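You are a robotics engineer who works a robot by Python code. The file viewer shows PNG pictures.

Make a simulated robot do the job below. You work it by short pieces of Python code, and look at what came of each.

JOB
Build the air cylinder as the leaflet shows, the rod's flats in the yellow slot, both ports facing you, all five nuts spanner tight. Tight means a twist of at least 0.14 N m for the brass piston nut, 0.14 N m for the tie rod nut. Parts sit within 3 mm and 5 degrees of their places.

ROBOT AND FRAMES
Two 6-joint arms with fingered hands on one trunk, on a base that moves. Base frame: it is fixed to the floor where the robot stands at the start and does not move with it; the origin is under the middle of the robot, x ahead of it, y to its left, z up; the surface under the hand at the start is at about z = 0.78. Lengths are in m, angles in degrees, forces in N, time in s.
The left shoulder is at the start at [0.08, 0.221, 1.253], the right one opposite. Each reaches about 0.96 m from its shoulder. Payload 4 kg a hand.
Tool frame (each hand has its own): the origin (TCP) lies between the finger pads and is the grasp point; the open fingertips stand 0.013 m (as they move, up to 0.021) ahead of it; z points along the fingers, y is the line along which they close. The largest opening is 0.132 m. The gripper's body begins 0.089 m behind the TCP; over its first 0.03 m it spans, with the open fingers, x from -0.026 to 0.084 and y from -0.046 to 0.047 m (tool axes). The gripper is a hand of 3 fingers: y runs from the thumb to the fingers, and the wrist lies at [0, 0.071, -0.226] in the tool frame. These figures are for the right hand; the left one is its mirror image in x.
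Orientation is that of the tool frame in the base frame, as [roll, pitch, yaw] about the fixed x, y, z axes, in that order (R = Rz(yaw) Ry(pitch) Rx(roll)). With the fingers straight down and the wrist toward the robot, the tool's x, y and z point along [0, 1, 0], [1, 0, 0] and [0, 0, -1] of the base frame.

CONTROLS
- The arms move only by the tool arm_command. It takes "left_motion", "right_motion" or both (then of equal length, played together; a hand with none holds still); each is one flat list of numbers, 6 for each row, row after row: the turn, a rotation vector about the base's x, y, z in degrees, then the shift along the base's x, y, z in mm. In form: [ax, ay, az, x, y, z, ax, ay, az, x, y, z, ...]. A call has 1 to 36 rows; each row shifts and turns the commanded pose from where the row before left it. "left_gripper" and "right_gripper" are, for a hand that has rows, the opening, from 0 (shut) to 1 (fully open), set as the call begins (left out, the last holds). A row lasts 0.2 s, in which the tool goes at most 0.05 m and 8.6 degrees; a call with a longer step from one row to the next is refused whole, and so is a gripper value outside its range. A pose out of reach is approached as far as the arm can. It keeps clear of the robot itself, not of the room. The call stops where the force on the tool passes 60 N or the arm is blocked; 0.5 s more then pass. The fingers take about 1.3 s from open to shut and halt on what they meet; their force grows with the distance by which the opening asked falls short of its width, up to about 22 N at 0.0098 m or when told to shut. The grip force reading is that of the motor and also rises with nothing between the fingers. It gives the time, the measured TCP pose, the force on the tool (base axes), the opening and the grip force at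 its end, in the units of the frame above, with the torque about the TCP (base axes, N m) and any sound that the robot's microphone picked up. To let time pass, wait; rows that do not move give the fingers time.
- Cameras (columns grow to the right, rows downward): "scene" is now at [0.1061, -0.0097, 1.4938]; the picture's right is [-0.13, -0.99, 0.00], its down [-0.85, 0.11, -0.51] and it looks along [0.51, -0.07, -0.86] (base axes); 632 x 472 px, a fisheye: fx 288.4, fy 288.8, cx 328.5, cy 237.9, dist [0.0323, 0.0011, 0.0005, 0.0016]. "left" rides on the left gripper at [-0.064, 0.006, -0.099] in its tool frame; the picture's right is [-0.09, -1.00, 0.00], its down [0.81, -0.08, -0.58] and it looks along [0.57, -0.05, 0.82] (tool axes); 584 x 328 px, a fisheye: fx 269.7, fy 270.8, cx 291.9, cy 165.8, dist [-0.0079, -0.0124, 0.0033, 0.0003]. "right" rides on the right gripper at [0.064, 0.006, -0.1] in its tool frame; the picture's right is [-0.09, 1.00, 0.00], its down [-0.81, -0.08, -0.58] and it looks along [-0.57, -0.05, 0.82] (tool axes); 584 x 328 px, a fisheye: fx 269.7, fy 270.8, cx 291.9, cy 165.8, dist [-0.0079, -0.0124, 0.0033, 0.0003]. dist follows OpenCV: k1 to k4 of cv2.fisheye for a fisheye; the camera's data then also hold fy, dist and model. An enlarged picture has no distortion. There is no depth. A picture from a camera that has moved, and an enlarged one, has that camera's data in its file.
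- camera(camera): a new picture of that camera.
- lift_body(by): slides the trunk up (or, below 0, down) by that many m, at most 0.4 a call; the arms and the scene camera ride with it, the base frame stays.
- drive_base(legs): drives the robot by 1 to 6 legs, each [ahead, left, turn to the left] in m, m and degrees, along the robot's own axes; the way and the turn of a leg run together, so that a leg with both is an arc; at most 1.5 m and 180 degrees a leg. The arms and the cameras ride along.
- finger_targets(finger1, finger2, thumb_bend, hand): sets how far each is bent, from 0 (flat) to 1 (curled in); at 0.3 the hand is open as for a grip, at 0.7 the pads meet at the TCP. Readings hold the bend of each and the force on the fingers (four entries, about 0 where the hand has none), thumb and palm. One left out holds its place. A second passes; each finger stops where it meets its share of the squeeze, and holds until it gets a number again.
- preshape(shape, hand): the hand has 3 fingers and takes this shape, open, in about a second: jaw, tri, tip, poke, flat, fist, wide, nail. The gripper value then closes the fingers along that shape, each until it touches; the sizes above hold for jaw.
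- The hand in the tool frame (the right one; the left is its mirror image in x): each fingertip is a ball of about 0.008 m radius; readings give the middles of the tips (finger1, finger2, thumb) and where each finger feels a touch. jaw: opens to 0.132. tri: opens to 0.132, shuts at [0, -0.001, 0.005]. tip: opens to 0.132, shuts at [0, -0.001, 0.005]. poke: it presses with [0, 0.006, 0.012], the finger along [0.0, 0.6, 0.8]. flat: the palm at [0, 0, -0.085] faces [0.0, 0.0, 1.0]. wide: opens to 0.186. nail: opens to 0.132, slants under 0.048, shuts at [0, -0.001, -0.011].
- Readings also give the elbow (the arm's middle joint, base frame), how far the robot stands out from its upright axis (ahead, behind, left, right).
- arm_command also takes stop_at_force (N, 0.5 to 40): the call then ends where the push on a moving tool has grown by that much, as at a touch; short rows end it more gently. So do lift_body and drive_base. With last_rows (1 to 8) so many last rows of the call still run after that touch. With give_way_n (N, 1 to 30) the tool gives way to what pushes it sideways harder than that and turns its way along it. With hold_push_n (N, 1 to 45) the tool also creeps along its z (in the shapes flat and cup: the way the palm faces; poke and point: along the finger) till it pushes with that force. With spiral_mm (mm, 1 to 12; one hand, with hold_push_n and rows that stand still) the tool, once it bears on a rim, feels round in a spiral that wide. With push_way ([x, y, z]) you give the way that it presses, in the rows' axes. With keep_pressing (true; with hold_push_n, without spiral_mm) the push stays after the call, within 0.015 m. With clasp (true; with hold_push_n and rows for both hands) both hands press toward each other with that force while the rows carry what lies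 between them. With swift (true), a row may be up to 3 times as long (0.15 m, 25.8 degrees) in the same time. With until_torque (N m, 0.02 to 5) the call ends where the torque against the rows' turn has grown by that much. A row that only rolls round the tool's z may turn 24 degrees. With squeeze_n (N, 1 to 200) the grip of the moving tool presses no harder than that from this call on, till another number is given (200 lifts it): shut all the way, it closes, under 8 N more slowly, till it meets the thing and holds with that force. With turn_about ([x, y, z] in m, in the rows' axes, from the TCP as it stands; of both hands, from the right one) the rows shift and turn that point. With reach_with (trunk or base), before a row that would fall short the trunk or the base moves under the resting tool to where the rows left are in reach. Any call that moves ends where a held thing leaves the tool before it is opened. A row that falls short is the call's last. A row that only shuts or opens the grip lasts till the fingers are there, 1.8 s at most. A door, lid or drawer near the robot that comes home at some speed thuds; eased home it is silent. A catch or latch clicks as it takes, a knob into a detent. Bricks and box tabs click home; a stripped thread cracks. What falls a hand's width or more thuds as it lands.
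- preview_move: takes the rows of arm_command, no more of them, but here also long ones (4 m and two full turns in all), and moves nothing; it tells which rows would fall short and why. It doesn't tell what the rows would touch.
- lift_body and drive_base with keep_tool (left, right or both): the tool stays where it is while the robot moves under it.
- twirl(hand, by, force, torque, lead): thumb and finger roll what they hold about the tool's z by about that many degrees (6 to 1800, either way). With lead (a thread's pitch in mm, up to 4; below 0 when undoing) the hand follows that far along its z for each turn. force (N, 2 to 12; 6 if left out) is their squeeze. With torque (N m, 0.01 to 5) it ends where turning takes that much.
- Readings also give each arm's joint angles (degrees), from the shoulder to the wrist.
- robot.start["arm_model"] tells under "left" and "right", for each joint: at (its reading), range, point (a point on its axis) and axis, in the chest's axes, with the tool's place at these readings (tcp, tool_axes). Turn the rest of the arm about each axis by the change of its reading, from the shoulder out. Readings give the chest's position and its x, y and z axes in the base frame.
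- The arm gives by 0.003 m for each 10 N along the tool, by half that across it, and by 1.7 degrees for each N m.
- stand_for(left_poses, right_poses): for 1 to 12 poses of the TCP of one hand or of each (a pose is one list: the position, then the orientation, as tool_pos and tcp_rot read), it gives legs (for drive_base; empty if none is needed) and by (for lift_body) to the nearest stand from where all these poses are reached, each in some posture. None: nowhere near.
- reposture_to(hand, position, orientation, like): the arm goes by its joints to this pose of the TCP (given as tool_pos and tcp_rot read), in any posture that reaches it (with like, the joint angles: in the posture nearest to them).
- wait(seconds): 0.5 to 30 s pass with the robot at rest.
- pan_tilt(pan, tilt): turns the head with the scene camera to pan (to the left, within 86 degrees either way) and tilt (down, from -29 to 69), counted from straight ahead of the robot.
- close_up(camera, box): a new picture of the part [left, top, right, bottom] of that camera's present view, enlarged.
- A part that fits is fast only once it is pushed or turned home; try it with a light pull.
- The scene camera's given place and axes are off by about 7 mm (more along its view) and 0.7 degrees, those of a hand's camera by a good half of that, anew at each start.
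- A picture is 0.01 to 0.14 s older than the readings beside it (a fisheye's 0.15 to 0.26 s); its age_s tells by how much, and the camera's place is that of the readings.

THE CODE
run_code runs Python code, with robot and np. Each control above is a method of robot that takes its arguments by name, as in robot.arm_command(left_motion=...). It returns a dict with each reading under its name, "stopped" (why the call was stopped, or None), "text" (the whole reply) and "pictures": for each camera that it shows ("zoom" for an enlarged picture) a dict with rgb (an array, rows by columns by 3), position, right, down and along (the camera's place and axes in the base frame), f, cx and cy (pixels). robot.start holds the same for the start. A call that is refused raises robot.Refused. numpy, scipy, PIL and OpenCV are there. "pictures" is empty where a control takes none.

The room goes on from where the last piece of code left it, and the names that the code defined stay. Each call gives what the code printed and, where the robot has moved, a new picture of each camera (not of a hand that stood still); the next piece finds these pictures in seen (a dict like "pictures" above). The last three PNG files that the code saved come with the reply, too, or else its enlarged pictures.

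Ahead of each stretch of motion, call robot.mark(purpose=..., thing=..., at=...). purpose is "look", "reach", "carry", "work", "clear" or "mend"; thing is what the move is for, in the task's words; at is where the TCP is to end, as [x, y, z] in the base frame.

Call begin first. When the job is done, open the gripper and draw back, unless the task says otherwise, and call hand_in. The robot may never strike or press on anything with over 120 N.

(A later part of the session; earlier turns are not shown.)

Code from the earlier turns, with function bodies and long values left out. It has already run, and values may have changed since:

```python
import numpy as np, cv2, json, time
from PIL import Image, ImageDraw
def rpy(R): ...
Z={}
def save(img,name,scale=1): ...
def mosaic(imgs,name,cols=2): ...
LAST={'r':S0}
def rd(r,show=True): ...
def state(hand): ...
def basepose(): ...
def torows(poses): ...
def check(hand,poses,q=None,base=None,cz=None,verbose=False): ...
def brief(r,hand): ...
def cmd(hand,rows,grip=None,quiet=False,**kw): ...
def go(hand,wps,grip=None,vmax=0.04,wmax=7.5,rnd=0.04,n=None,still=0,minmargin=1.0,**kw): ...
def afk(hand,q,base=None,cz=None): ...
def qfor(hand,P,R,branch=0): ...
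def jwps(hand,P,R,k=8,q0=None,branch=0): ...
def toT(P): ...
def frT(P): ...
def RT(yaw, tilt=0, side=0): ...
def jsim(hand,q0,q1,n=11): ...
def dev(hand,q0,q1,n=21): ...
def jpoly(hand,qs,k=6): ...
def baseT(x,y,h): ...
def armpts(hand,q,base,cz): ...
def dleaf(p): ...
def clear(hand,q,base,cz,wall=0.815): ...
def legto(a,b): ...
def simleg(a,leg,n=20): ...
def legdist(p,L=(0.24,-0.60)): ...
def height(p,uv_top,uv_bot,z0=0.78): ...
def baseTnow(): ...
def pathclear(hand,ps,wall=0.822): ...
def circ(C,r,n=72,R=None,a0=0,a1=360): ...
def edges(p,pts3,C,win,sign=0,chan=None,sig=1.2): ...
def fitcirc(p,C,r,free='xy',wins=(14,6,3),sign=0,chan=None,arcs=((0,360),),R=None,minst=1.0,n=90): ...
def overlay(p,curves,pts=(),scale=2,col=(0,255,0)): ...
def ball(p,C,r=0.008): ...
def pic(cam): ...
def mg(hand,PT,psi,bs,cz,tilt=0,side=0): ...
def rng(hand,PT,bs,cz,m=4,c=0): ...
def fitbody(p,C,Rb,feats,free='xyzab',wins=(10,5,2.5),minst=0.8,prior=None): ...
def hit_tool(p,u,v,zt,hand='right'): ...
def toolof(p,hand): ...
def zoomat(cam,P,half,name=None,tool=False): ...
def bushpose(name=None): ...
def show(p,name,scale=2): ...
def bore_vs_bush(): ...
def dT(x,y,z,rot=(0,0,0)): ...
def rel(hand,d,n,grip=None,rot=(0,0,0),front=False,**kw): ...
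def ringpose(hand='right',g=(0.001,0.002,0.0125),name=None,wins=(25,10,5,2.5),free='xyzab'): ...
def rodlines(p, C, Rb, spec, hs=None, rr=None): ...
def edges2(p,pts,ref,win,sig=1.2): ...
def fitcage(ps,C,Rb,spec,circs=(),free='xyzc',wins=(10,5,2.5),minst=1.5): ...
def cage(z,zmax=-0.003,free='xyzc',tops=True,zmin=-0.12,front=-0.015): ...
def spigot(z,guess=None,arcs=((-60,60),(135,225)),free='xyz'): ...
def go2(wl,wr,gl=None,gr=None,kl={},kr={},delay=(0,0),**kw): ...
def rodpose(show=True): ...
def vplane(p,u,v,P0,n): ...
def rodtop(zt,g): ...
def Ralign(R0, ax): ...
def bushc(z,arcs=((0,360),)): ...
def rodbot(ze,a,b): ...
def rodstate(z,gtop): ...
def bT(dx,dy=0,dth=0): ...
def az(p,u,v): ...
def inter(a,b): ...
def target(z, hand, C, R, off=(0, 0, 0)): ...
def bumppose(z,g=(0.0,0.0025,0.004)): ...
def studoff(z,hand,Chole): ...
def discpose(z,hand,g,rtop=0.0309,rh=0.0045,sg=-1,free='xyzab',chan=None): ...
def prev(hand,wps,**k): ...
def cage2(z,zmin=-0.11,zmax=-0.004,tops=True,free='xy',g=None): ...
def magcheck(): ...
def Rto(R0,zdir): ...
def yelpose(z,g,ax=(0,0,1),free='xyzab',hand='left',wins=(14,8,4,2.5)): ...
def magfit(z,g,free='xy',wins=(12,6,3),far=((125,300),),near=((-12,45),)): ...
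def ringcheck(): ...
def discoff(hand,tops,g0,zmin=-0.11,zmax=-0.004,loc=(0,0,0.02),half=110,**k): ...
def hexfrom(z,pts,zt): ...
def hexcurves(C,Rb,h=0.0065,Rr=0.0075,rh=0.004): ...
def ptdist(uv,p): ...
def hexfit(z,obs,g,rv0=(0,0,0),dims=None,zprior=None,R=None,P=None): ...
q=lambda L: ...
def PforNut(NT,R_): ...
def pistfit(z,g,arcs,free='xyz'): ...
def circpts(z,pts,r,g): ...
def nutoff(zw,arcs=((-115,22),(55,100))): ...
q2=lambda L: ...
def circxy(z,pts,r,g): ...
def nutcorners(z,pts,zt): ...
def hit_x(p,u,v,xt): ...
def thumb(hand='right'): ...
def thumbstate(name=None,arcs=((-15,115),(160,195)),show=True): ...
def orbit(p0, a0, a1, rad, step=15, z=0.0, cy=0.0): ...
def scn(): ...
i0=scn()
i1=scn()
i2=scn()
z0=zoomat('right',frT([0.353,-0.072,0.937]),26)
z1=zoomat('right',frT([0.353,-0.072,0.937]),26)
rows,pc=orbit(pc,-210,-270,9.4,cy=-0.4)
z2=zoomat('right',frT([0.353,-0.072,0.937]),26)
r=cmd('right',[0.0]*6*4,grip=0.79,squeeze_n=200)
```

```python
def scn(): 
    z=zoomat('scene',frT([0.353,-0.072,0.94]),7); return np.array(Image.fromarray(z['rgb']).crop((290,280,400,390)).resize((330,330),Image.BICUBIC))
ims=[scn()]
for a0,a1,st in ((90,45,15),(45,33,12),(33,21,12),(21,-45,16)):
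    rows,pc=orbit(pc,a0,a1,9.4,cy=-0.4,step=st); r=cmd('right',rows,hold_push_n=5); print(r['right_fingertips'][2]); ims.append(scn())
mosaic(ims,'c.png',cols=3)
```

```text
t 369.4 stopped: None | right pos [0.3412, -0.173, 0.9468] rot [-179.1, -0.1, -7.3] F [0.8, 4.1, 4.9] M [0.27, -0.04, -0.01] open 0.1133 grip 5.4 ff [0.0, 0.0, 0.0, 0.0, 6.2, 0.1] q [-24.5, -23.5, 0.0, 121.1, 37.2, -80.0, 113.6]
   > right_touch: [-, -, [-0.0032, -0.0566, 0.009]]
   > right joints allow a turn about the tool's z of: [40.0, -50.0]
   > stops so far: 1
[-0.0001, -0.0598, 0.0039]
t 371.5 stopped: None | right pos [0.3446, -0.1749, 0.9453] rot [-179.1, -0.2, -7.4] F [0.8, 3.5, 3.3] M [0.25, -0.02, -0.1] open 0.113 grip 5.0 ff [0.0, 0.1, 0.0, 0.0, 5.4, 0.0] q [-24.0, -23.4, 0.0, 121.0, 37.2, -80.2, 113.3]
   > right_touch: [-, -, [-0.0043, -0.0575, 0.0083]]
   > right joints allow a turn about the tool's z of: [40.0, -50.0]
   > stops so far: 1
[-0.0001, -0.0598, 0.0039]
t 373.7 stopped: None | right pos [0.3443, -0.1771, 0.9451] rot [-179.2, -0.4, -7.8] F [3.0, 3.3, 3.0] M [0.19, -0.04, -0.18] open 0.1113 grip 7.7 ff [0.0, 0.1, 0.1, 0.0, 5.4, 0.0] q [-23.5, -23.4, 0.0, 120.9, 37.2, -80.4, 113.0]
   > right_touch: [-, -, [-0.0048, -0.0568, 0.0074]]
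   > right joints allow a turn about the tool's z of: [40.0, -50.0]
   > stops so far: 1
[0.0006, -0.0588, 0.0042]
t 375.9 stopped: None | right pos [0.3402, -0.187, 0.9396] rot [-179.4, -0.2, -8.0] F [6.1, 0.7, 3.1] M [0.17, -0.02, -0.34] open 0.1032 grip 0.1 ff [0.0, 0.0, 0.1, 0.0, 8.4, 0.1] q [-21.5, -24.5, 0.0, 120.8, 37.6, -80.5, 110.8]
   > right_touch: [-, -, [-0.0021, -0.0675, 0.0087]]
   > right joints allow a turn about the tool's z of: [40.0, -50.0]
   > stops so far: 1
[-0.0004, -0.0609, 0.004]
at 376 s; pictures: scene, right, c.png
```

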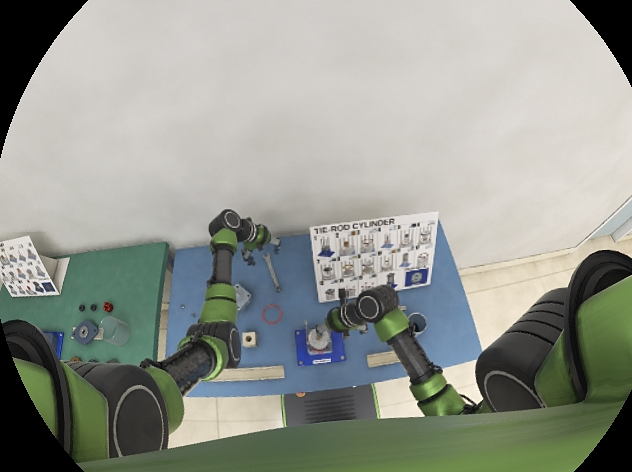

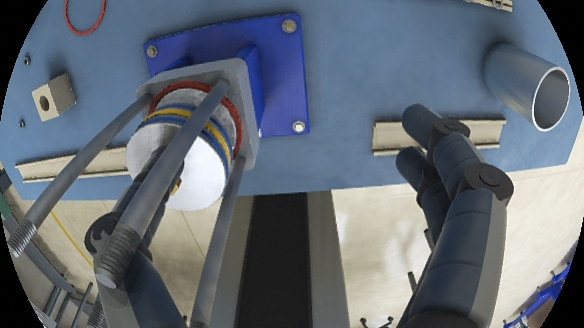

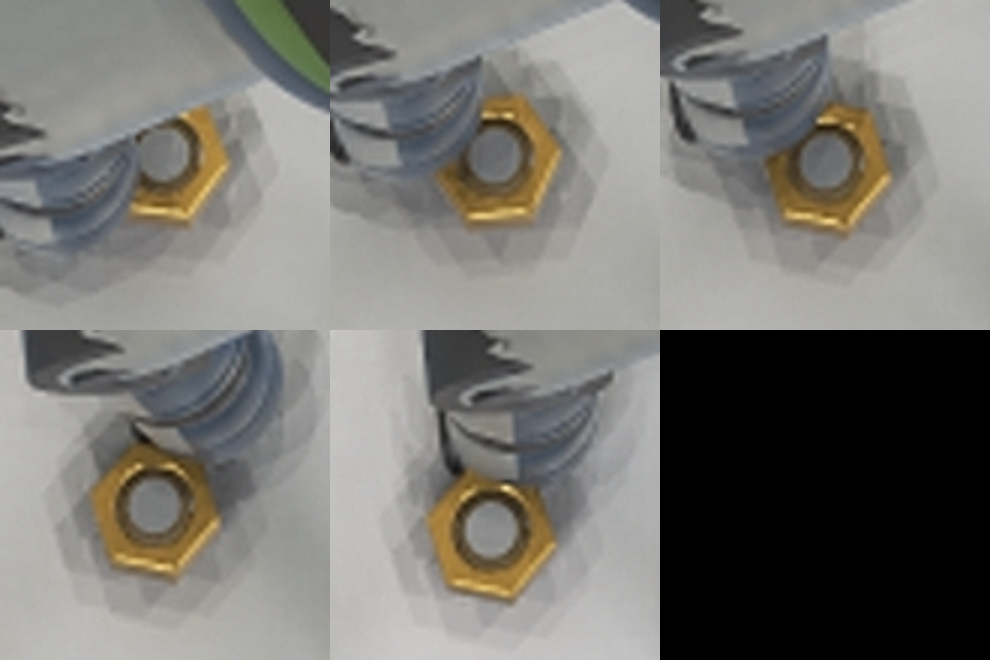

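```python
rows,pc=orbit(pc,-45,-150,9.6,cy=-0.4,step=15); r=cmd('right',rows,hold_push_n=4); print(r['right_fingertips'])
z=zoomat('right',frT([0.353,-0.072,0.935]),26,'r107'); save(z,'a.png'); save(scn(),'b.png')
```

```text
t 377.9 stopped: None | right pos [0.326, -0.1877, 0.9396] rot [-179.1, -0.4, -7.8] F [2.0, -10.7, 7.5] M [0.4, -0.08, -0.28] open 0.103 grip 0.1 ff [0.1, 0.1, 0.0, 0.0, 15.6, 0.0] q [-22.8, -26.7, 0.0, 122.3, 37.5, -79.1, 111.3]
   > right_touch: [-, -, [0.004, -0.0629, 0.0093]]
   > right joints allow a turn about the tool's z of: [40.0, -50.0]
   > stops so far: 1
[[0.0117, 0.0602, 0.0049], [-0.0123, 0.0598, 0.0048], [0.0, -0.0557, 0.005]]
at 378 s; pictures: scene, right, a.png, b.png
```

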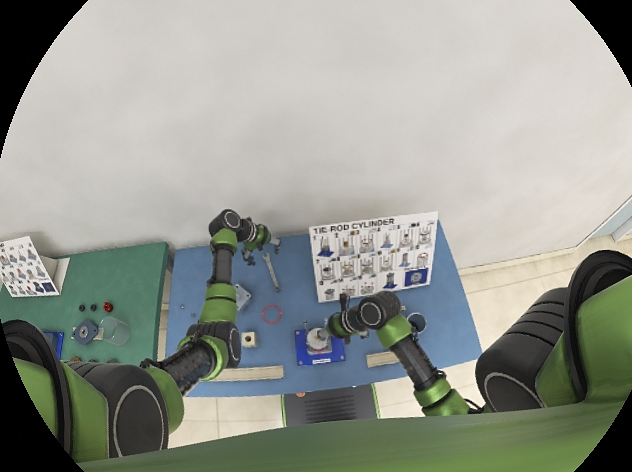

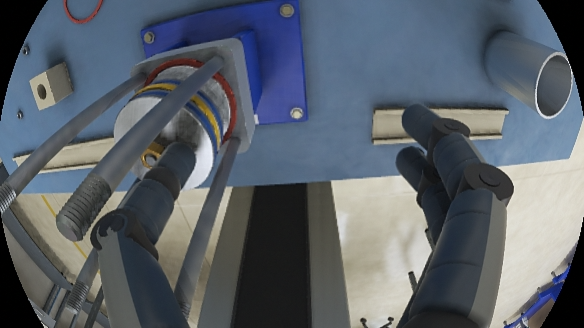

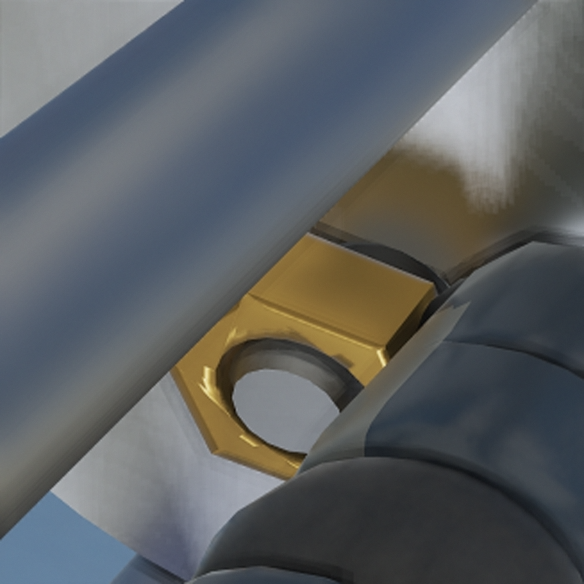

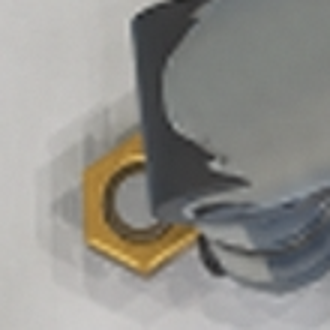

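```python
r=cmd('right',dT(0,0,2)+dT(0,0,1.5)); print(r['right_fingertips'][2],toT(r['right_force']))
rows,pc=orbit(pc,-150,-270,9.6,cy=-0.4,step=15); r=cmd('right',rows,stop_at_force=16); print(r['right_fingertips'][2],toT(r['right_force']))
z=zoomat('right',frT([0.353,-0.072,0.935]),26,'r108'); save(z,'a.png'); save(scn(),'b.png')
```

```text
t 379.0 stopped: None | right pos [0.3229, -0.1887, 0.9397] rot [180.0, 0.2, -7.6] F [-3.3, -10.8, -1.2] M [-0.12, 0.05, 0.09] open 0.1045 grip 0.1 ff [0.0, 0.1, 0.1, 0.0, 11.2, 0.0] q [-23.3, -26.8, 0.0, 122.6, 36.8, -79.7, 112.0]
   > right_touch: [-, -, [0.0054, -0.0689, 0.004]]
   > right joints allow a turn about the tool's z of: [40.0, -50.0]
   > stops so far: 1
[0.0005, -0.0599, 0.0044] [ -1.8621 -11.1383  -1.2   ]
t 381.5 stopped: None | right pos [0.3344, -0.1707, 0.9417] rot [-179.6, 0.0, -6.8] F [-2.5, 2.4, 0.4] M [0.03, -0.01, 0.16] open 0.1057 grip 0.1 ff [0.0, 0.0, 0.0, 0.1, 3.0, 0.1] q [-26.2, -24.2, 0.0, 121.1, 36.4, -79.1, 114.4]
   > right_touch: [-, -, [0.0038, -0.0584, 0.0049]]
   > right joints allow a turn about the tool's z of: [40.0, -50.0]
   > stops so far: 1
[-0.0003, -0.0638, 0.0037] [-2.7919  2.0532  0.4   ]
at 382 s; pictures: scene, right, a.png, b.png
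```

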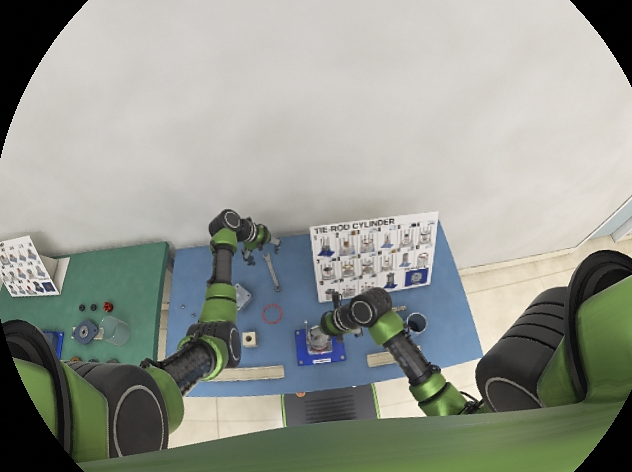

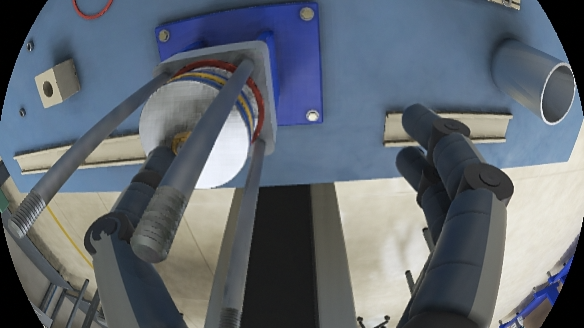

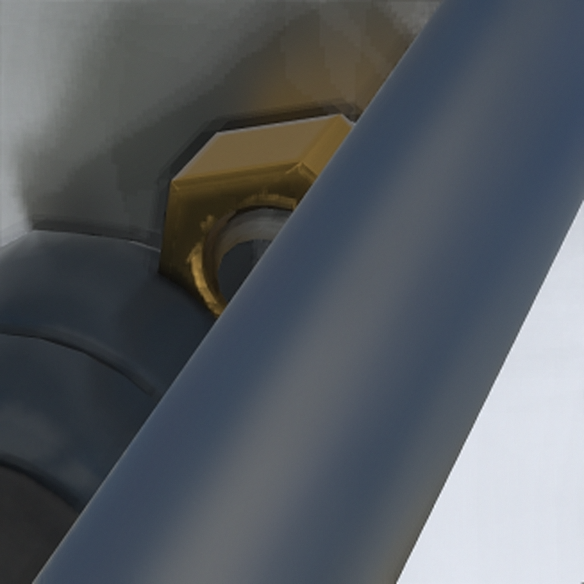

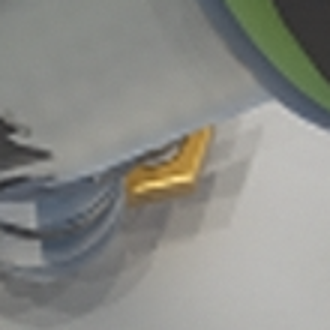

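```python
rows,pc=orbit(pc,90,-90,9.4,cy=-2.4,step=15); r=cmd('right',rows,stop_at_force=14); print(r['right_fingertips'][2],toT(r['right_force']))
i0=scn()
if not r['stopped']:
    rows,pc=orbit(pc,-90,-165,9.4,cy=-2.4,step=15); r=cmd('right',rows,stop_at_force=14); print(r['right_fingertips'][2],toT(r['right_force']))
z=zoomat('right',frT([0.353,-0.072,0.935]),26,'r109'); save(z,'a.png'); mosaic([i0,scn()],'b.png')
```

```text
t 384.9 stopped: stopped in row 12 (right hand): the force on the tool changed by as much as was asked; the commanded pose now lies on the row's line, as far along as the tool got | right pos [0.3394, -0.1839, 0.9483] rot [-178.4, -0.8, -8.6] F [3.6, 13.1, -1.2] M [0.01, -0.06, -0.23] open 0.1053 grip 0.1 ff [0.1, 0.1, 0.0, 0.0, 14.3, 0.0] q [-21.4, -25.3, 0.0, 122.2, 38.2, -79.9, 111.3]
   > right_touch: [-, -, [-0.0049, -0.0677, 0.0121]]
   > right joints allow a turn about the tool's z of: [40.0, -50.0]
   > stops so far: 1
   > stopped in row 12 (right hand): the force on the tool changed by as much as was asked; the commanded pose now lies on the row's line, as far along as the tool got
[0.0001, -0.0627, 0.0041] [ 1.8593 13.4578 -1.2   ]
at 386 s; pictures: scene, right, a.png, b.png
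```

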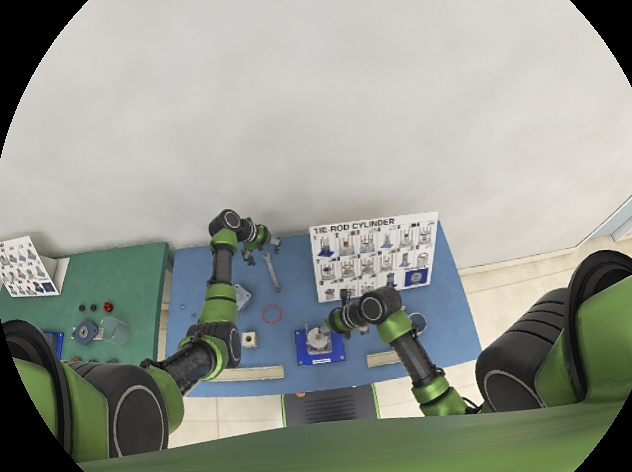

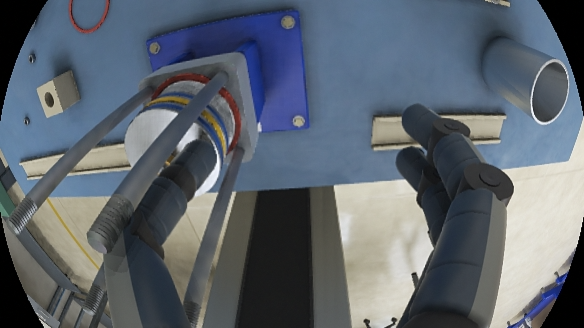

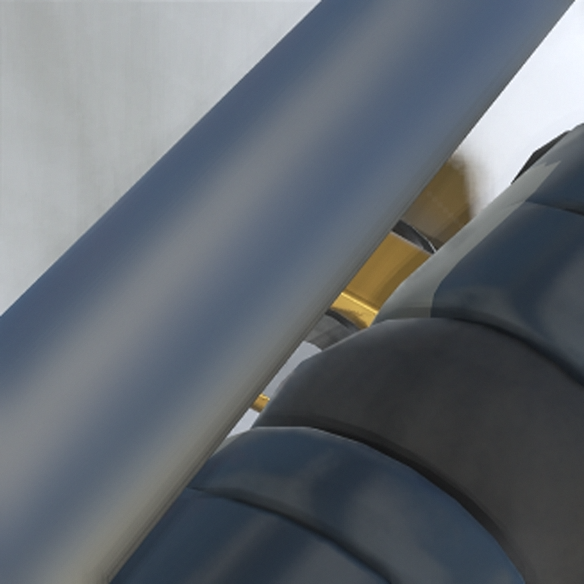

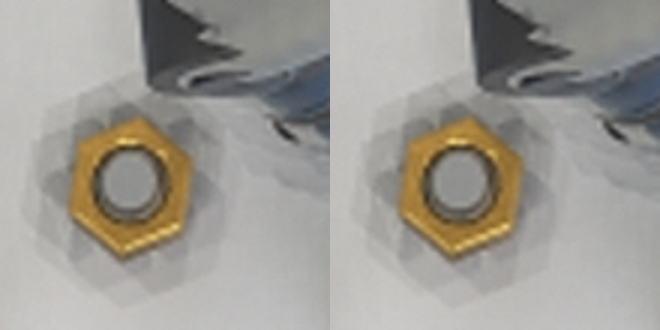

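```python
LAST['r']=dict(LAST['r']); 
zw=zoomat('right',frT([0.353,-0.072,0.93]),80,'r110'); P,R=zw['tool']; print(toT(P),rpy(R))
Tb=P+R@np.array([0,-0.0609,0.004]); print('thumb',toT(Tb))
rr=robot.camera(camera='scene'); print({k:v for k,v in rr.items() if k not in ('pictures','text')}); print(rr['text'][:600])
zs_=zoomat('scene',frT([0.353,-0.072,0.94]),7,'s110')
```

```text
[ 0.3558 -0.1436  0.9461] [-178.768    -0.673    -8.2698]
thumb [ 0.3567 -0.0826  0.9434]
{'stopped': None, 'taken': ''}
taken
at 386 s; pictures: 796_zoom.png, 798_zoom.png
```

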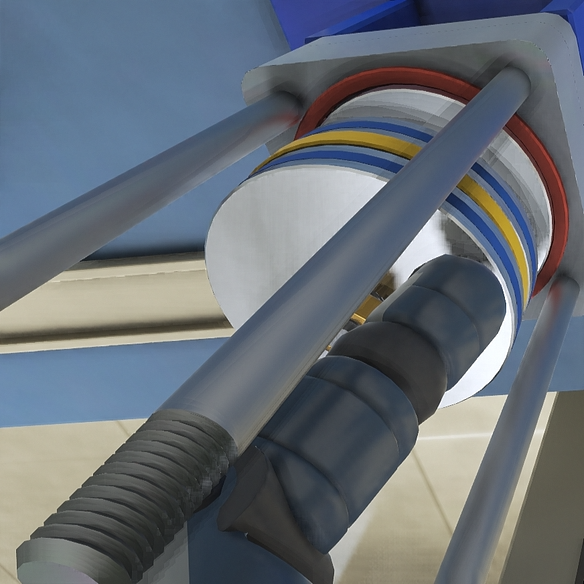

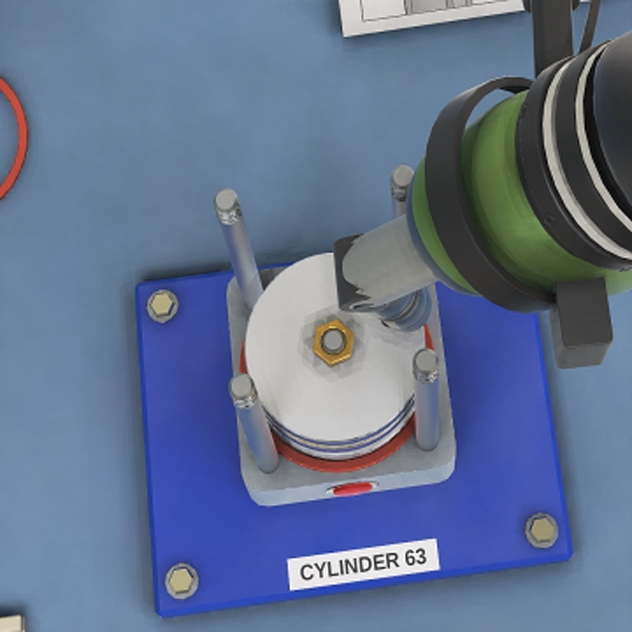

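```python
r=rd(robot.wait(seconds=0.5),False); brief(r,'right'); print(r['right_fingertips'],r['right_bend'])
zw=zoomat('right',frT([0.353,-0.072,0.93]),80,'r111')
```

```text
t 386.2 stopped: None | right pos [0.3382, -0.1893, 0.9457] rot [-178.7, -0.6, -8.3] F [1.4, -2.3, 0.0] M [-0.04, -0.02, -0.13] open 0.1037 grip 0.0 ff [0.1, 0.1, 0.0, 0.0, 3.0, 0.0] q [-21.0, -25.3, 0.0, 122.1, 38.0, -80.6, 110.8]
   > left_mean force: [-0.05, -0.18, -0.22]
   > right_mean force: [0.97, -2.08, 0.16]
   > right_touch: [-, -, [-0.0059, -0.0664, 0.011]]
   > stops so far: 1
[[0.0117, 0.0602, 0.0049], [-0.0123, 0.0598, 0.0048], [0.0004, -0.059, 0.0054]] [0.38, 0.39, 0.39]
at 386 s; pictures: scene, right, 801_zoom.png
```

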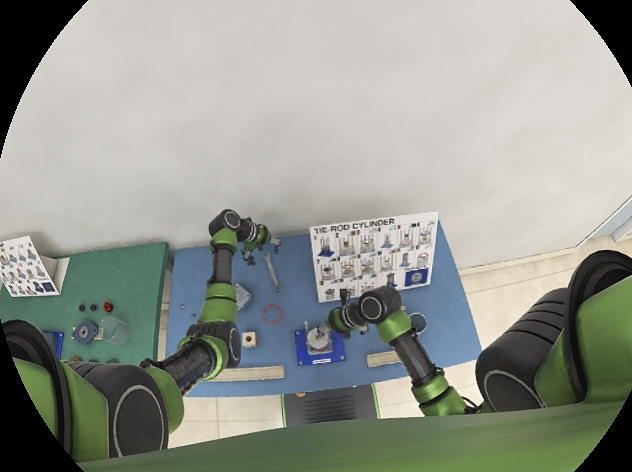

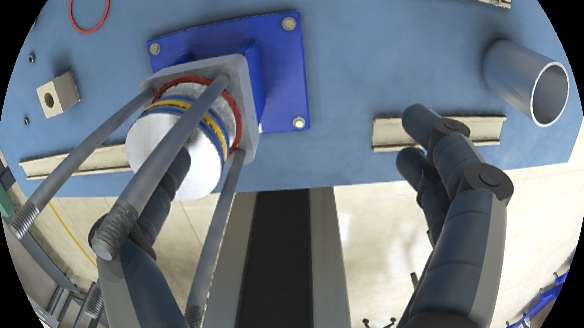

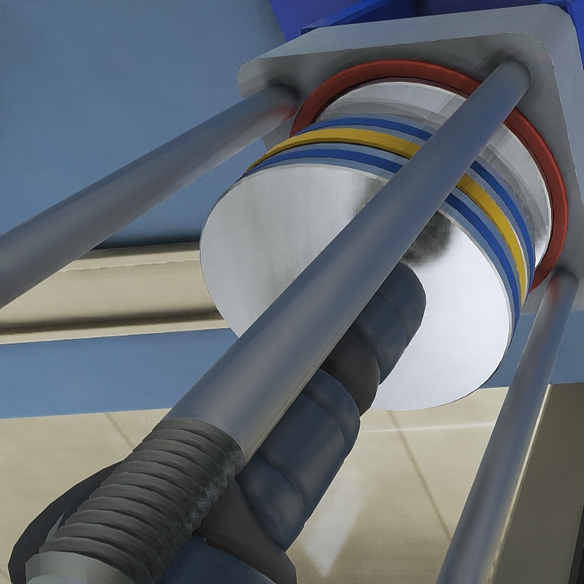

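```python
print(LAST['r']['clock'], toT(state('right')[0]))
STUD=np.array([0.3553,-0.0735])
P,R=state('right'); Rth=RT(0); tb=np.array([0.0,-0.0609,0.004])
def Pth(x,y,zz): return frT([STUD[0]+x/1000,STUD[1]+y/1000,zz])-Rth@tb
p_now=(toT(P+R@tb)[:2]-STUD)*1000; print(p_now)
wps=[(Pth(p_now[0]+1,p_now[1]-3,0.956),Rth),(Pth(-11.5,15.5,0.956),Rth),(Pth(-11.5,15.5,0.9405),Rth)]
r=go('right',wps,vmax=0.006,rnd=0.003,stop_at_force=6); print(r['right_fingertips'][2],toT(r['right_force']))
d,zz,St=thumbstate('r112')
```

```text
386.2 [ 0.36   -0.1435  0.9457]
[ 5.594  -9.0678]
t 389.6 stopped: None | right pos [0.3241, -0.162, 0.9444] rot [-180.0, 0.0, -7.2] F [-0.4, -0.1, -0.1] M [0.01, -0.03, -0.04] open 0.1038 grip 0.1 ff [0.0, 0.1, 0.1, 0.1, 0.1, 0.0] q [-29.5, -25.1, 0.0, 122.0, 35.1, -77.2, 117.4]
   > right joints allow a turn about the tool's z of: [40.0, -50.0]
   > stops so far: 1
[-0.0007, -0.0624, 0.0038] [-0.3835 -0.1514 -0.1   ]
stud [ 0.3508 -0.0691  0.9407] 20 thumb-stud [-11.9  14.1   0.2] r 18.5 ang 130.0
at 390 s; pictures: scene, right, a.png, b.png
```

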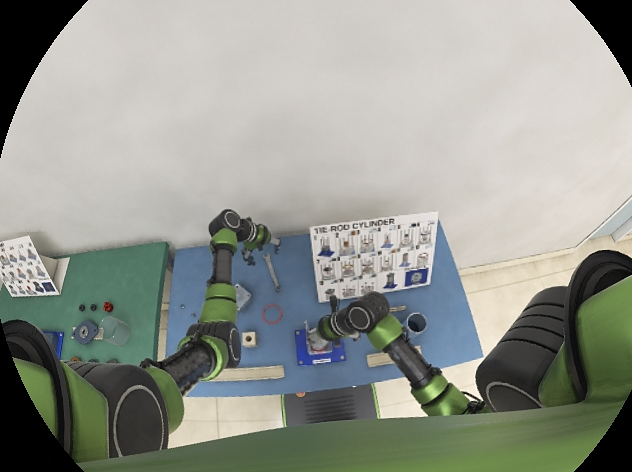

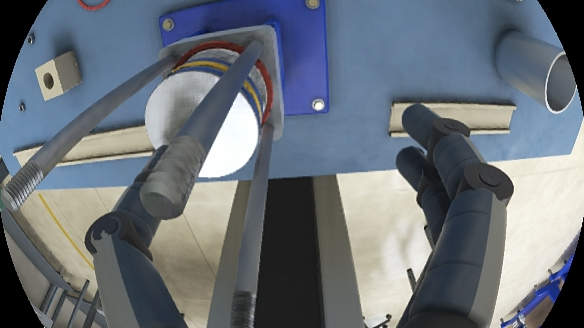

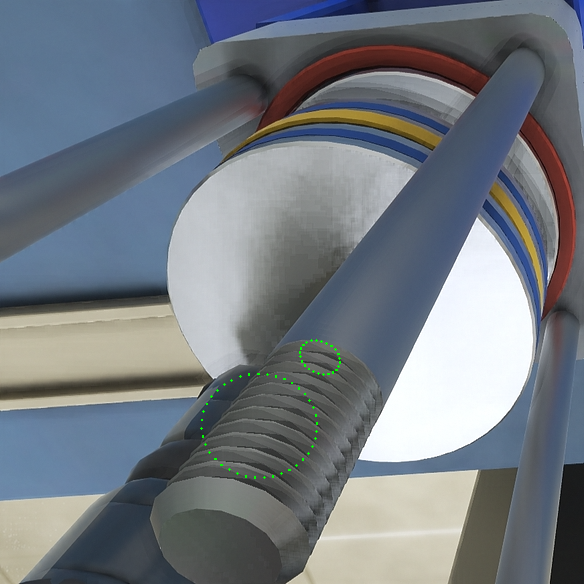

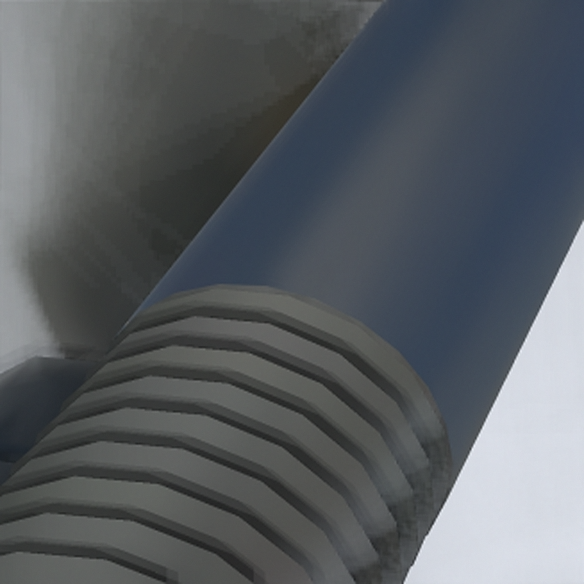

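```python
zw=Z['r112']; Cp=pistfit(zw,frT([0.3527,-0.072,0.929]),((10,125),(185,255))); P,R=zw['tool']; pc=toT(P+R@tb-Cp)[:2]*1000; print(pc, (P+R@tb-Cp)[2])
def poly(p0,pts,dz=0):
    rows=[]; p=np.array(p0,float)
    for k,q_ in enumerate(pts):
        q_=np.array(q_,float); rows+=dT(*(q_-p),dz if k==0 else 0); p=q_
    return rows,p
STROKE=[(-11.5,11.5),(-10,7.5),(-7,7),(-3.5,8),(0,8.4),(3.3,8.1),(6.3,7),(8.8,5.4),(11,3.5)]
BACK=[(13,7.5),(12.5,12.5),(9,16.5),(4.5,19),(0,20),(-4.5,19),(-9,16)]
rows,pc=poly(pc,STROKE[:5],dz=-0.8); r=cmd('right',rows,stop_at_force=14); print(r['right_fingertips'][2],toT(r['right_force'])); i0=scn()
if not r['stopped']:
    rows,pc=poly(pc,STROKE[5:]); r=cmd('right',rows,stop_at_force=14); print(r['right_fingertips'][2],toT(r['right_force'])); i1=scn()
    mosaic([i0,i1],'c.png')
```

```text
piston [ 0.3505 -0.071   0.9278] {'rms': 0.32, 'n': 60, 'inl': 50}
[-10.9645  14.4715] 0.012895575993242536
t 391.1 stopped: None | right pos [0.3347, -0.1689, 0.9438] rot [-179.9, 0.1, -7.1] F [-0.2, 2.0, 1.2] M [0.11, 0.02, 0.08] open 0.1064 grip 0.1 ff [0.0, 0.0, 0.1, 0.1, 2.2, 0.0] q [-26.8, -24.1, 0.0, 121.3, 35.9, -79.0, 115.3]
   > right_touch: [-, -, [0.0007, -0.0563, 0.0082]]
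   > right joints allow a turn about the tool's z of: [40.0, -50.0]
   > stops so far: 1
[-0.0003, -0.0632, 0.0037] [-0.4593  1.9568  1.2   ]
t 392.3 stopped: None | right pos [0.3445, -0.174, 0.9439] rot [-179.8, 0.0, -7.3] F [1.0, 2.6, 0.8] M [0.11, -0.03, -0.03] open 0.1048 grip 0.0 ff [0.0, 0.0, 0.0, 0.0, 2.7, 0.1] q [-24.6, -22.9, 0.0, 120.5, 36.6, -80.5, 113.8]
   > right_touch: [-, -, [-0.0043, -0.0556, 0.0069]]
   > right joints allow a turn about the tool's z of: [40.0, -50.0]
   > stops so far: 1
[0.0, -0.0616, 0.0038] [0.6521 2.7083 0.8   ]
at 392 s; pictures: scene, right, c.png
```

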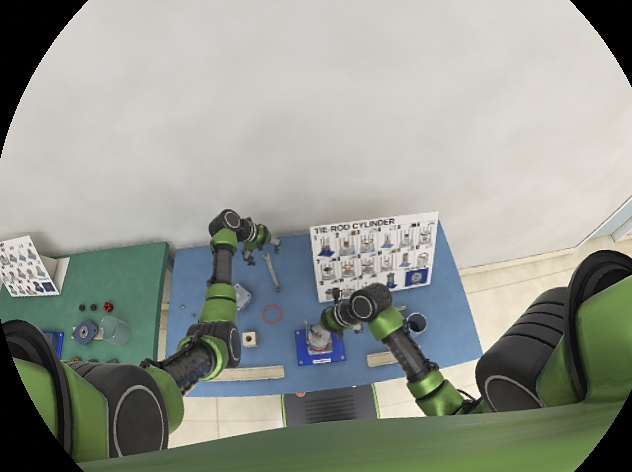

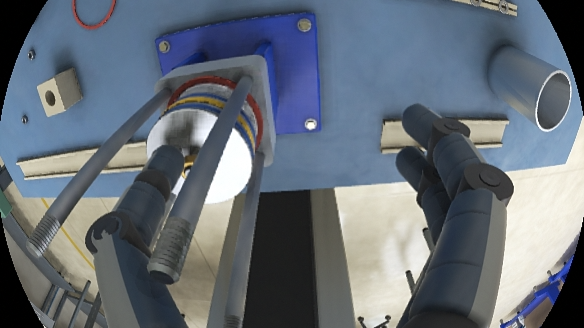

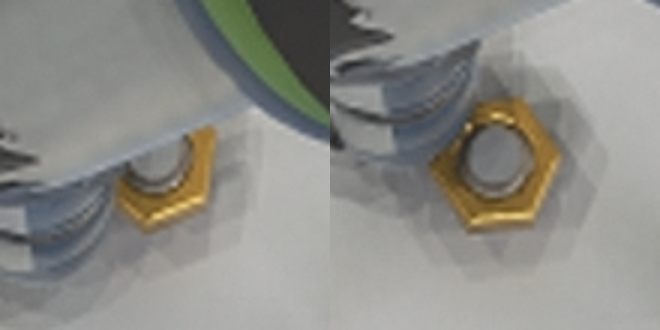

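```python
import inspect
brief(LAST['r'],'right')
save(pic('scene'),'a.png',1.5)
z=zoomat('right',frT([0.353,-0.072,0.933]),80); save(z,'b.png')
save(scn(),'c.png')
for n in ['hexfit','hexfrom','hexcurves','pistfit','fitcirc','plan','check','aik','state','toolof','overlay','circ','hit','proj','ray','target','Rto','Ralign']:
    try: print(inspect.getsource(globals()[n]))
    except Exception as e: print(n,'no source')
```

```text
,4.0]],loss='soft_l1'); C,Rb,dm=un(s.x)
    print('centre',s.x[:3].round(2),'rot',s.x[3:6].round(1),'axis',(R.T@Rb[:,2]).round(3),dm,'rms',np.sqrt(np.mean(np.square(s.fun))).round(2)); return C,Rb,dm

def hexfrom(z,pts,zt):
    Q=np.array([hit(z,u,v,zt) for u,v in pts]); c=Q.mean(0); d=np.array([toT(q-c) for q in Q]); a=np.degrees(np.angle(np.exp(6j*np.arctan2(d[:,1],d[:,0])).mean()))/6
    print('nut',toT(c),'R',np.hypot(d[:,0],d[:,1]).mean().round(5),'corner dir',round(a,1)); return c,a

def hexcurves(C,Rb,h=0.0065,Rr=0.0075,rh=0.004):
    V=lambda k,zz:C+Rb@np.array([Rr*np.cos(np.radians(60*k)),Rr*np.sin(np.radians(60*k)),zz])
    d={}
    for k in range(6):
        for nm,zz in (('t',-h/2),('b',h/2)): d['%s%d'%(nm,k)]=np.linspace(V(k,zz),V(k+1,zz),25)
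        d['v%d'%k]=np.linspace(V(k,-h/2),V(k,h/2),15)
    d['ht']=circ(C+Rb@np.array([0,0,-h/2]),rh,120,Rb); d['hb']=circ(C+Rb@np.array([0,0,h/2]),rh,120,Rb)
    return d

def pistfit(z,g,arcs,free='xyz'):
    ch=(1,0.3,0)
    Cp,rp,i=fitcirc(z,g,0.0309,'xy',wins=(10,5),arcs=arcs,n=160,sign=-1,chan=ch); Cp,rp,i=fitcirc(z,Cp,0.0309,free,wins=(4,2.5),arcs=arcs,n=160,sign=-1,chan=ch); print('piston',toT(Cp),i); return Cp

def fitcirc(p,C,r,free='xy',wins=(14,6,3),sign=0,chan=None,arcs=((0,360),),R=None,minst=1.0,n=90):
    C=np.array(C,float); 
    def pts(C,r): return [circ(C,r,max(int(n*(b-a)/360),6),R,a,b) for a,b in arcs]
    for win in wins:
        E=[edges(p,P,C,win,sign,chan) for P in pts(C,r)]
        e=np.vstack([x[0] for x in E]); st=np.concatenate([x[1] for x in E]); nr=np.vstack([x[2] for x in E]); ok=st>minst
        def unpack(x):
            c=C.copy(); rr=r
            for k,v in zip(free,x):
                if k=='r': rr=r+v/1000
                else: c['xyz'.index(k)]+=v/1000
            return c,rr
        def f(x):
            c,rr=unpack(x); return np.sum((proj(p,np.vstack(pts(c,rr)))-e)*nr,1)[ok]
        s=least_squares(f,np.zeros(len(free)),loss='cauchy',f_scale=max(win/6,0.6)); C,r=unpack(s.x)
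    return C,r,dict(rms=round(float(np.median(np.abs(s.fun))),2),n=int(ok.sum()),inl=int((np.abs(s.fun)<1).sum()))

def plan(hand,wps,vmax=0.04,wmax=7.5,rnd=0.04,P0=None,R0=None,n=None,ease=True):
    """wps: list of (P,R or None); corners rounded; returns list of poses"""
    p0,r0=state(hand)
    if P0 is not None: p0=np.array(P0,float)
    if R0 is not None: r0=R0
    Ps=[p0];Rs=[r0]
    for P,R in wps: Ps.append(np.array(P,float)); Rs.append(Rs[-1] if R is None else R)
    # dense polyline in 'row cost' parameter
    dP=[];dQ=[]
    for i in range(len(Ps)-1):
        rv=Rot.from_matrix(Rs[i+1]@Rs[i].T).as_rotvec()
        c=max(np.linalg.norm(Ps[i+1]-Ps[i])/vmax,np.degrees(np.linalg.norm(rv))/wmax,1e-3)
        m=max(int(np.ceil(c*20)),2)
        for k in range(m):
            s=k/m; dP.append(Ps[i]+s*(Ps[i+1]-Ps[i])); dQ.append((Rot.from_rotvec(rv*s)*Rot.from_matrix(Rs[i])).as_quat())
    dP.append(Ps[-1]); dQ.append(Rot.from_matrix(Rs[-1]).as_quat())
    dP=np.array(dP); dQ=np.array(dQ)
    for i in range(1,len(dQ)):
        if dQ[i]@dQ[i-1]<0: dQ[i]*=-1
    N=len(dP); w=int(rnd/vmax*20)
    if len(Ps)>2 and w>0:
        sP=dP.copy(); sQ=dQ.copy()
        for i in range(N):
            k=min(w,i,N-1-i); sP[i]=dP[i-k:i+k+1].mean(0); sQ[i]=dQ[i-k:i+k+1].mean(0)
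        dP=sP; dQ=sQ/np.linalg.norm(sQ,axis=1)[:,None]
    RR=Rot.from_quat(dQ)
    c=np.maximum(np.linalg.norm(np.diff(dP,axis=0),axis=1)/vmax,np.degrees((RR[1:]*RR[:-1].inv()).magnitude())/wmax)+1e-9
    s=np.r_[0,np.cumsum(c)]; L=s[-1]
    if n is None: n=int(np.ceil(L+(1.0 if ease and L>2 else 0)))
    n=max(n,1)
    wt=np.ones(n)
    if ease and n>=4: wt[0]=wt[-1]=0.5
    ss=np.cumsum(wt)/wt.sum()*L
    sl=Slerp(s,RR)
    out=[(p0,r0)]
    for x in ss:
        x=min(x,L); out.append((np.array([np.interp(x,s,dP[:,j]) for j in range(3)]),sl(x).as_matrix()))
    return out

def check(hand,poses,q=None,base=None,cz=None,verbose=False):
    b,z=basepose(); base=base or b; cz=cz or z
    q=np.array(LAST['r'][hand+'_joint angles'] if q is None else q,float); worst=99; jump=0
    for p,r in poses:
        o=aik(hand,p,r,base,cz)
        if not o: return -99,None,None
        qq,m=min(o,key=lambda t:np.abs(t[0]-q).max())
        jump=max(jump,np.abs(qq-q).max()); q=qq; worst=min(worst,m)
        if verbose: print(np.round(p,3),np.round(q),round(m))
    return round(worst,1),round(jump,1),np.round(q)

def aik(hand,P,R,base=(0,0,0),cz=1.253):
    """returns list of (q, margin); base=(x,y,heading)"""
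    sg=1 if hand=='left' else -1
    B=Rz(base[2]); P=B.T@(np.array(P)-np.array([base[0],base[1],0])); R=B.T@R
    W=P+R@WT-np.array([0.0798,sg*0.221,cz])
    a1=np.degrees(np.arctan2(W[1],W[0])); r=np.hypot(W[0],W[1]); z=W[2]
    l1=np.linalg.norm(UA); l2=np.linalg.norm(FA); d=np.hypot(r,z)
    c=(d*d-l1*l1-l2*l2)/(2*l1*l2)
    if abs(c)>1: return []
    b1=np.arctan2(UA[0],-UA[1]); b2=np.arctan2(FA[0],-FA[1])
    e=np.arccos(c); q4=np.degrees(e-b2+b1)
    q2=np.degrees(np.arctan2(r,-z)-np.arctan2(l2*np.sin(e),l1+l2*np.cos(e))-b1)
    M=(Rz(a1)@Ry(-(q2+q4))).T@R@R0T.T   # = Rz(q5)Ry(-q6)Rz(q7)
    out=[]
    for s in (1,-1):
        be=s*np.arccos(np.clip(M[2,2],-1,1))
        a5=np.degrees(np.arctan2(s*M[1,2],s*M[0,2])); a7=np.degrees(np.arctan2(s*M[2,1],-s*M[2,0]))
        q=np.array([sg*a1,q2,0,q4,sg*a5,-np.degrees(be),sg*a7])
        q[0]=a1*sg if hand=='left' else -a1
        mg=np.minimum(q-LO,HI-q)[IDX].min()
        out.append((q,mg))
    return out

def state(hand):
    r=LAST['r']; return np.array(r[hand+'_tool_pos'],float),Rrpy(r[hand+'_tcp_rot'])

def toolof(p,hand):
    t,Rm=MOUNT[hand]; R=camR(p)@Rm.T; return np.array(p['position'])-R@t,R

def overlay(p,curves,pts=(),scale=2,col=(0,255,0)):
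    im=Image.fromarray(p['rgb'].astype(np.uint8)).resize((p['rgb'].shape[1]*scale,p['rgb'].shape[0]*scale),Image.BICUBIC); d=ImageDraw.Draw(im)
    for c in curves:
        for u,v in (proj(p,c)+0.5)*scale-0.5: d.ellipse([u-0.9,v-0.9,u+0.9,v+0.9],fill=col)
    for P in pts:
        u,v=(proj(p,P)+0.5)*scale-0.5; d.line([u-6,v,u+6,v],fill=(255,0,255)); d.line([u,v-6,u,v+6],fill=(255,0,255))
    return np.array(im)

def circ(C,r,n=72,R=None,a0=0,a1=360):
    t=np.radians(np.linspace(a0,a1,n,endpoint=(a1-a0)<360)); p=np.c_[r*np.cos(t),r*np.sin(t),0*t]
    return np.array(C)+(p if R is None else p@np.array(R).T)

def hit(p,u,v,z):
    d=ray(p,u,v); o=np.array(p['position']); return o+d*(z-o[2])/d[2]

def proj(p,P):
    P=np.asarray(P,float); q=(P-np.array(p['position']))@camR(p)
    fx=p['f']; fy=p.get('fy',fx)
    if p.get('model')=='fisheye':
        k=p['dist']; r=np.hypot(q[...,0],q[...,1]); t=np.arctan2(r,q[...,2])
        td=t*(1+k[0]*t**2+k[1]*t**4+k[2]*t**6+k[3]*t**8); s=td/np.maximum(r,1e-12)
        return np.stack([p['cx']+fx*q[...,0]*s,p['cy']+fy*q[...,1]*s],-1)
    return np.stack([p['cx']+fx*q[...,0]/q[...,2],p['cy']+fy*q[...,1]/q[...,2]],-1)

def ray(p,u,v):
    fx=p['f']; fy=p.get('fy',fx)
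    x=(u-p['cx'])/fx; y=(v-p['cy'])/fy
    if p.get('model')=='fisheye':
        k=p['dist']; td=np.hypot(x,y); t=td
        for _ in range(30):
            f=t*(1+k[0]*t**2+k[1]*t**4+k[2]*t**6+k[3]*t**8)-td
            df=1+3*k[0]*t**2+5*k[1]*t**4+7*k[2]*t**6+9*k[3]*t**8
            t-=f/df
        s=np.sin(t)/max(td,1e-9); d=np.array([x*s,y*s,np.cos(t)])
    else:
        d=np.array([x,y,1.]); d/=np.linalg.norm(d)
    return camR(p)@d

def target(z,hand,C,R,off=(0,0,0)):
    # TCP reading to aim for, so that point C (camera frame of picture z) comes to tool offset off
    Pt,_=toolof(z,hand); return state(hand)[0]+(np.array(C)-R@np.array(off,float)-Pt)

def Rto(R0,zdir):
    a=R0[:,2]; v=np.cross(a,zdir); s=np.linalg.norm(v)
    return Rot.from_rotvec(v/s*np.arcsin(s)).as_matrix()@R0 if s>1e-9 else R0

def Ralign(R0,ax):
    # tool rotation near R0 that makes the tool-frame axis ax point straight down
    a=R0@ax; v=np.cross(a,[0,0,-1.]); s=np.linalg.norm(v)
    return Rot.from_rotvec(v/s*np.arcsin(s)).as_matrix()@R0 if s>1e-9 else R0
at 392 s; pictures: a.png, b.png, c.png
```

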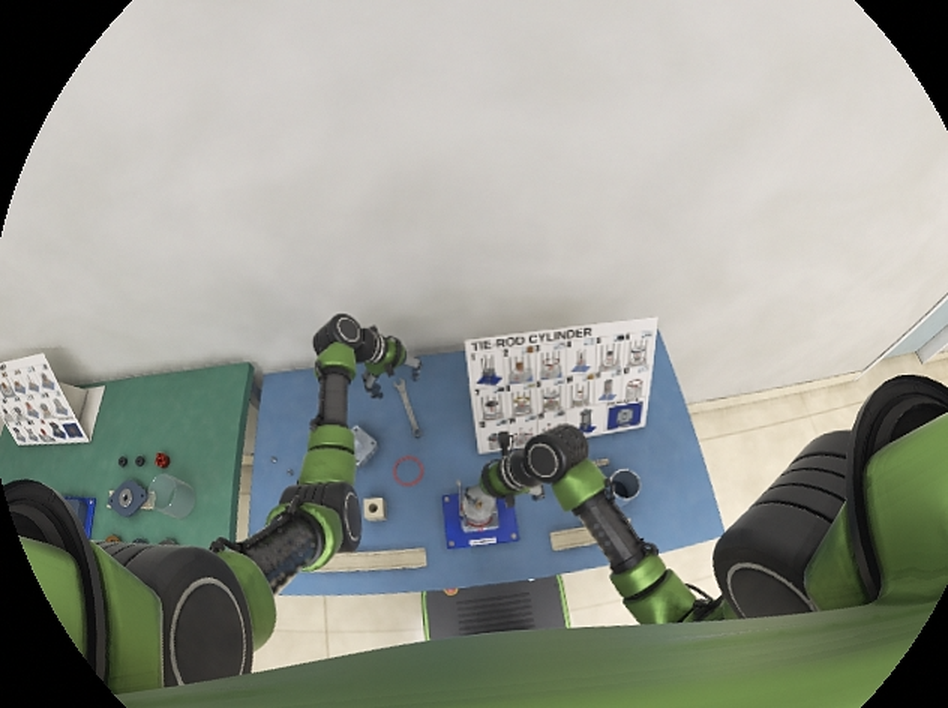

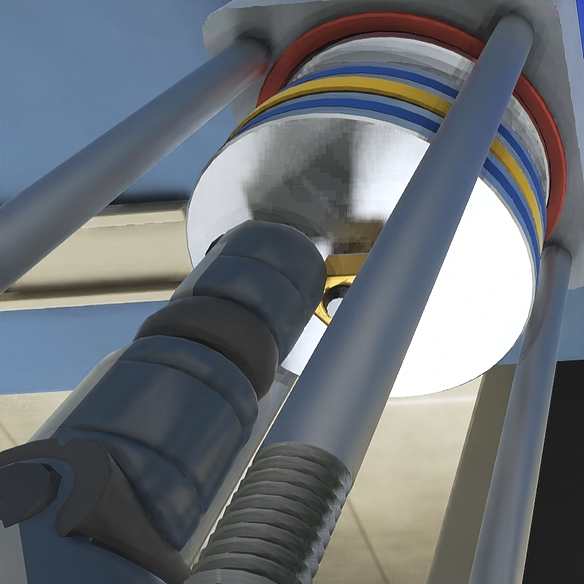

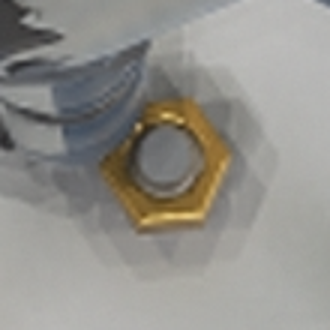

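```python
robot.mark(purpose="work",thing="brass piston nut",at=[0.3445,-0.174,0.9439])
S2a=[(-11.5,11.5),(-10,6),(-7,4.8),(-3.5,5.4),(0,5.9)]
S2b=[(3.3,5.7),(6.3,4.9),(8.8,3.7),(11,2.2)]
im=[scn()]
rows,pc=poly(pc,BACK+S2a); r=cmd('right',rows,stop_at_force=14); im.append(scn())
print(toT(r['right_force']),r['right_fingertips'][2])
if not r['stopped']:
    rows,pc=poly(pc,S2b); r=cmd('right',rows,stop_at_force=14); im.append(scn())
    print(toT(r['right_force']),r['right_fingertips'][2])
mosaic(im,'a.png',3)
```

```text
t 395.6 stopped: None | right pos [0.3328, -0.1712, 0.9444] rot [-179.8, 0.1, -6.9] F [-2.6, 3.1, 1.4] M [0.12, 0.0, 0.15] open 0.1057 grip 0.1 ff [0.0, 0.1, 0.0, 0.0, 3.5, 0.0] q [-26.2, -24.2, 0.0, 121.4, 36.3, -79.5, 114.7]
   > right_touch: [-, -, [0.0021, -0.0575, 0.0084]]
   > right joints allow a turn about the tool's z of: [40.0, -50.0]
   > stops so far: 1
[-2.9824  2.7341  1.4   ] [0.0004, -0.0637, 0.0044]
t 396.8 stopped: None | right pos [0.3448, -0.1744, 0.9434] rot [-179.6, 0.0, -7.3] F [0.9, 2.4, 1.5] M [0.16, -0.01, -0.07] open 0.1039 grip 0.0 ff [0.0, 0.0, 0.1, 0.0, 3.5, 0.0] q [-24.1, -22.9, 0.0, 120.5, 36.8, -80.6, 113.4]
   > right_touch: [-, -, [-0.0044, -0.0566, 0.0084]]
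   > right joints allow a turn about the tool's z of: [40.0, -50.0]
   > stops so far: 1
[0.579  2.4969 1.5   ] [-0.0001, -0.0609, 0.0041]
at 397 s; pictures: scene, a.png
```

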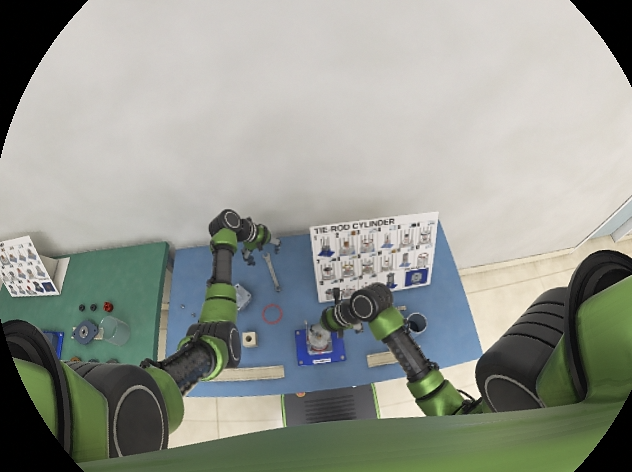

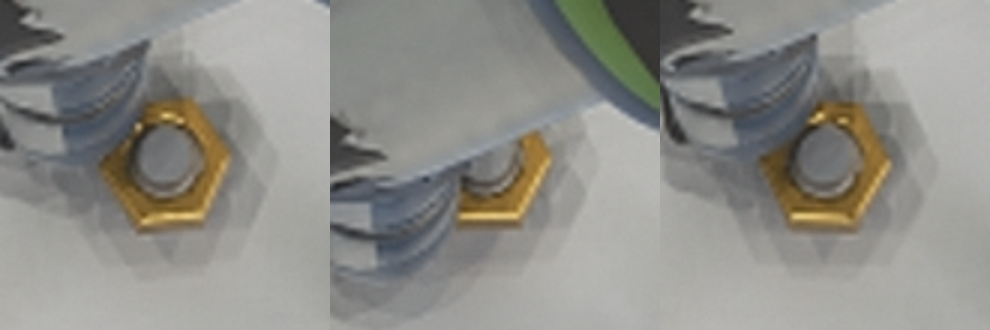

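```python
rows,pc=poly(pc,[(13,7.5),(12.5,13),(9,19),(4.5,24),(0,27)],dz=-1.5); r=cmd('right',rows,stop_at_force=14)
z=zoomat('right',frT([0.3527,-0.0718,0.936]),30,'n10'); save(z,'a.png'); save(scn(),'b.png')
```

```text
t 398.8 stopped: None | right pos [0.3352, -0.1515, 0.9413] rot [-180.0, 0.0, -7.2] F [0.0, 0.6, 0.4] M [0.0, -0.02, 0.01] open 0.1054 grip 0.1 ff [0.1, 0.1, 0.0, 0.0, 0.0, 0.0] q [-30.9, -22.7, 0.0, 120.1, 34.5, -76.8, 118.9]
   > right joints allow a turn about the tool's z of: [40.0, -50.0]
   > stops so far: 1
at 399 s; pictures: scene, right, a.png, b.png
```

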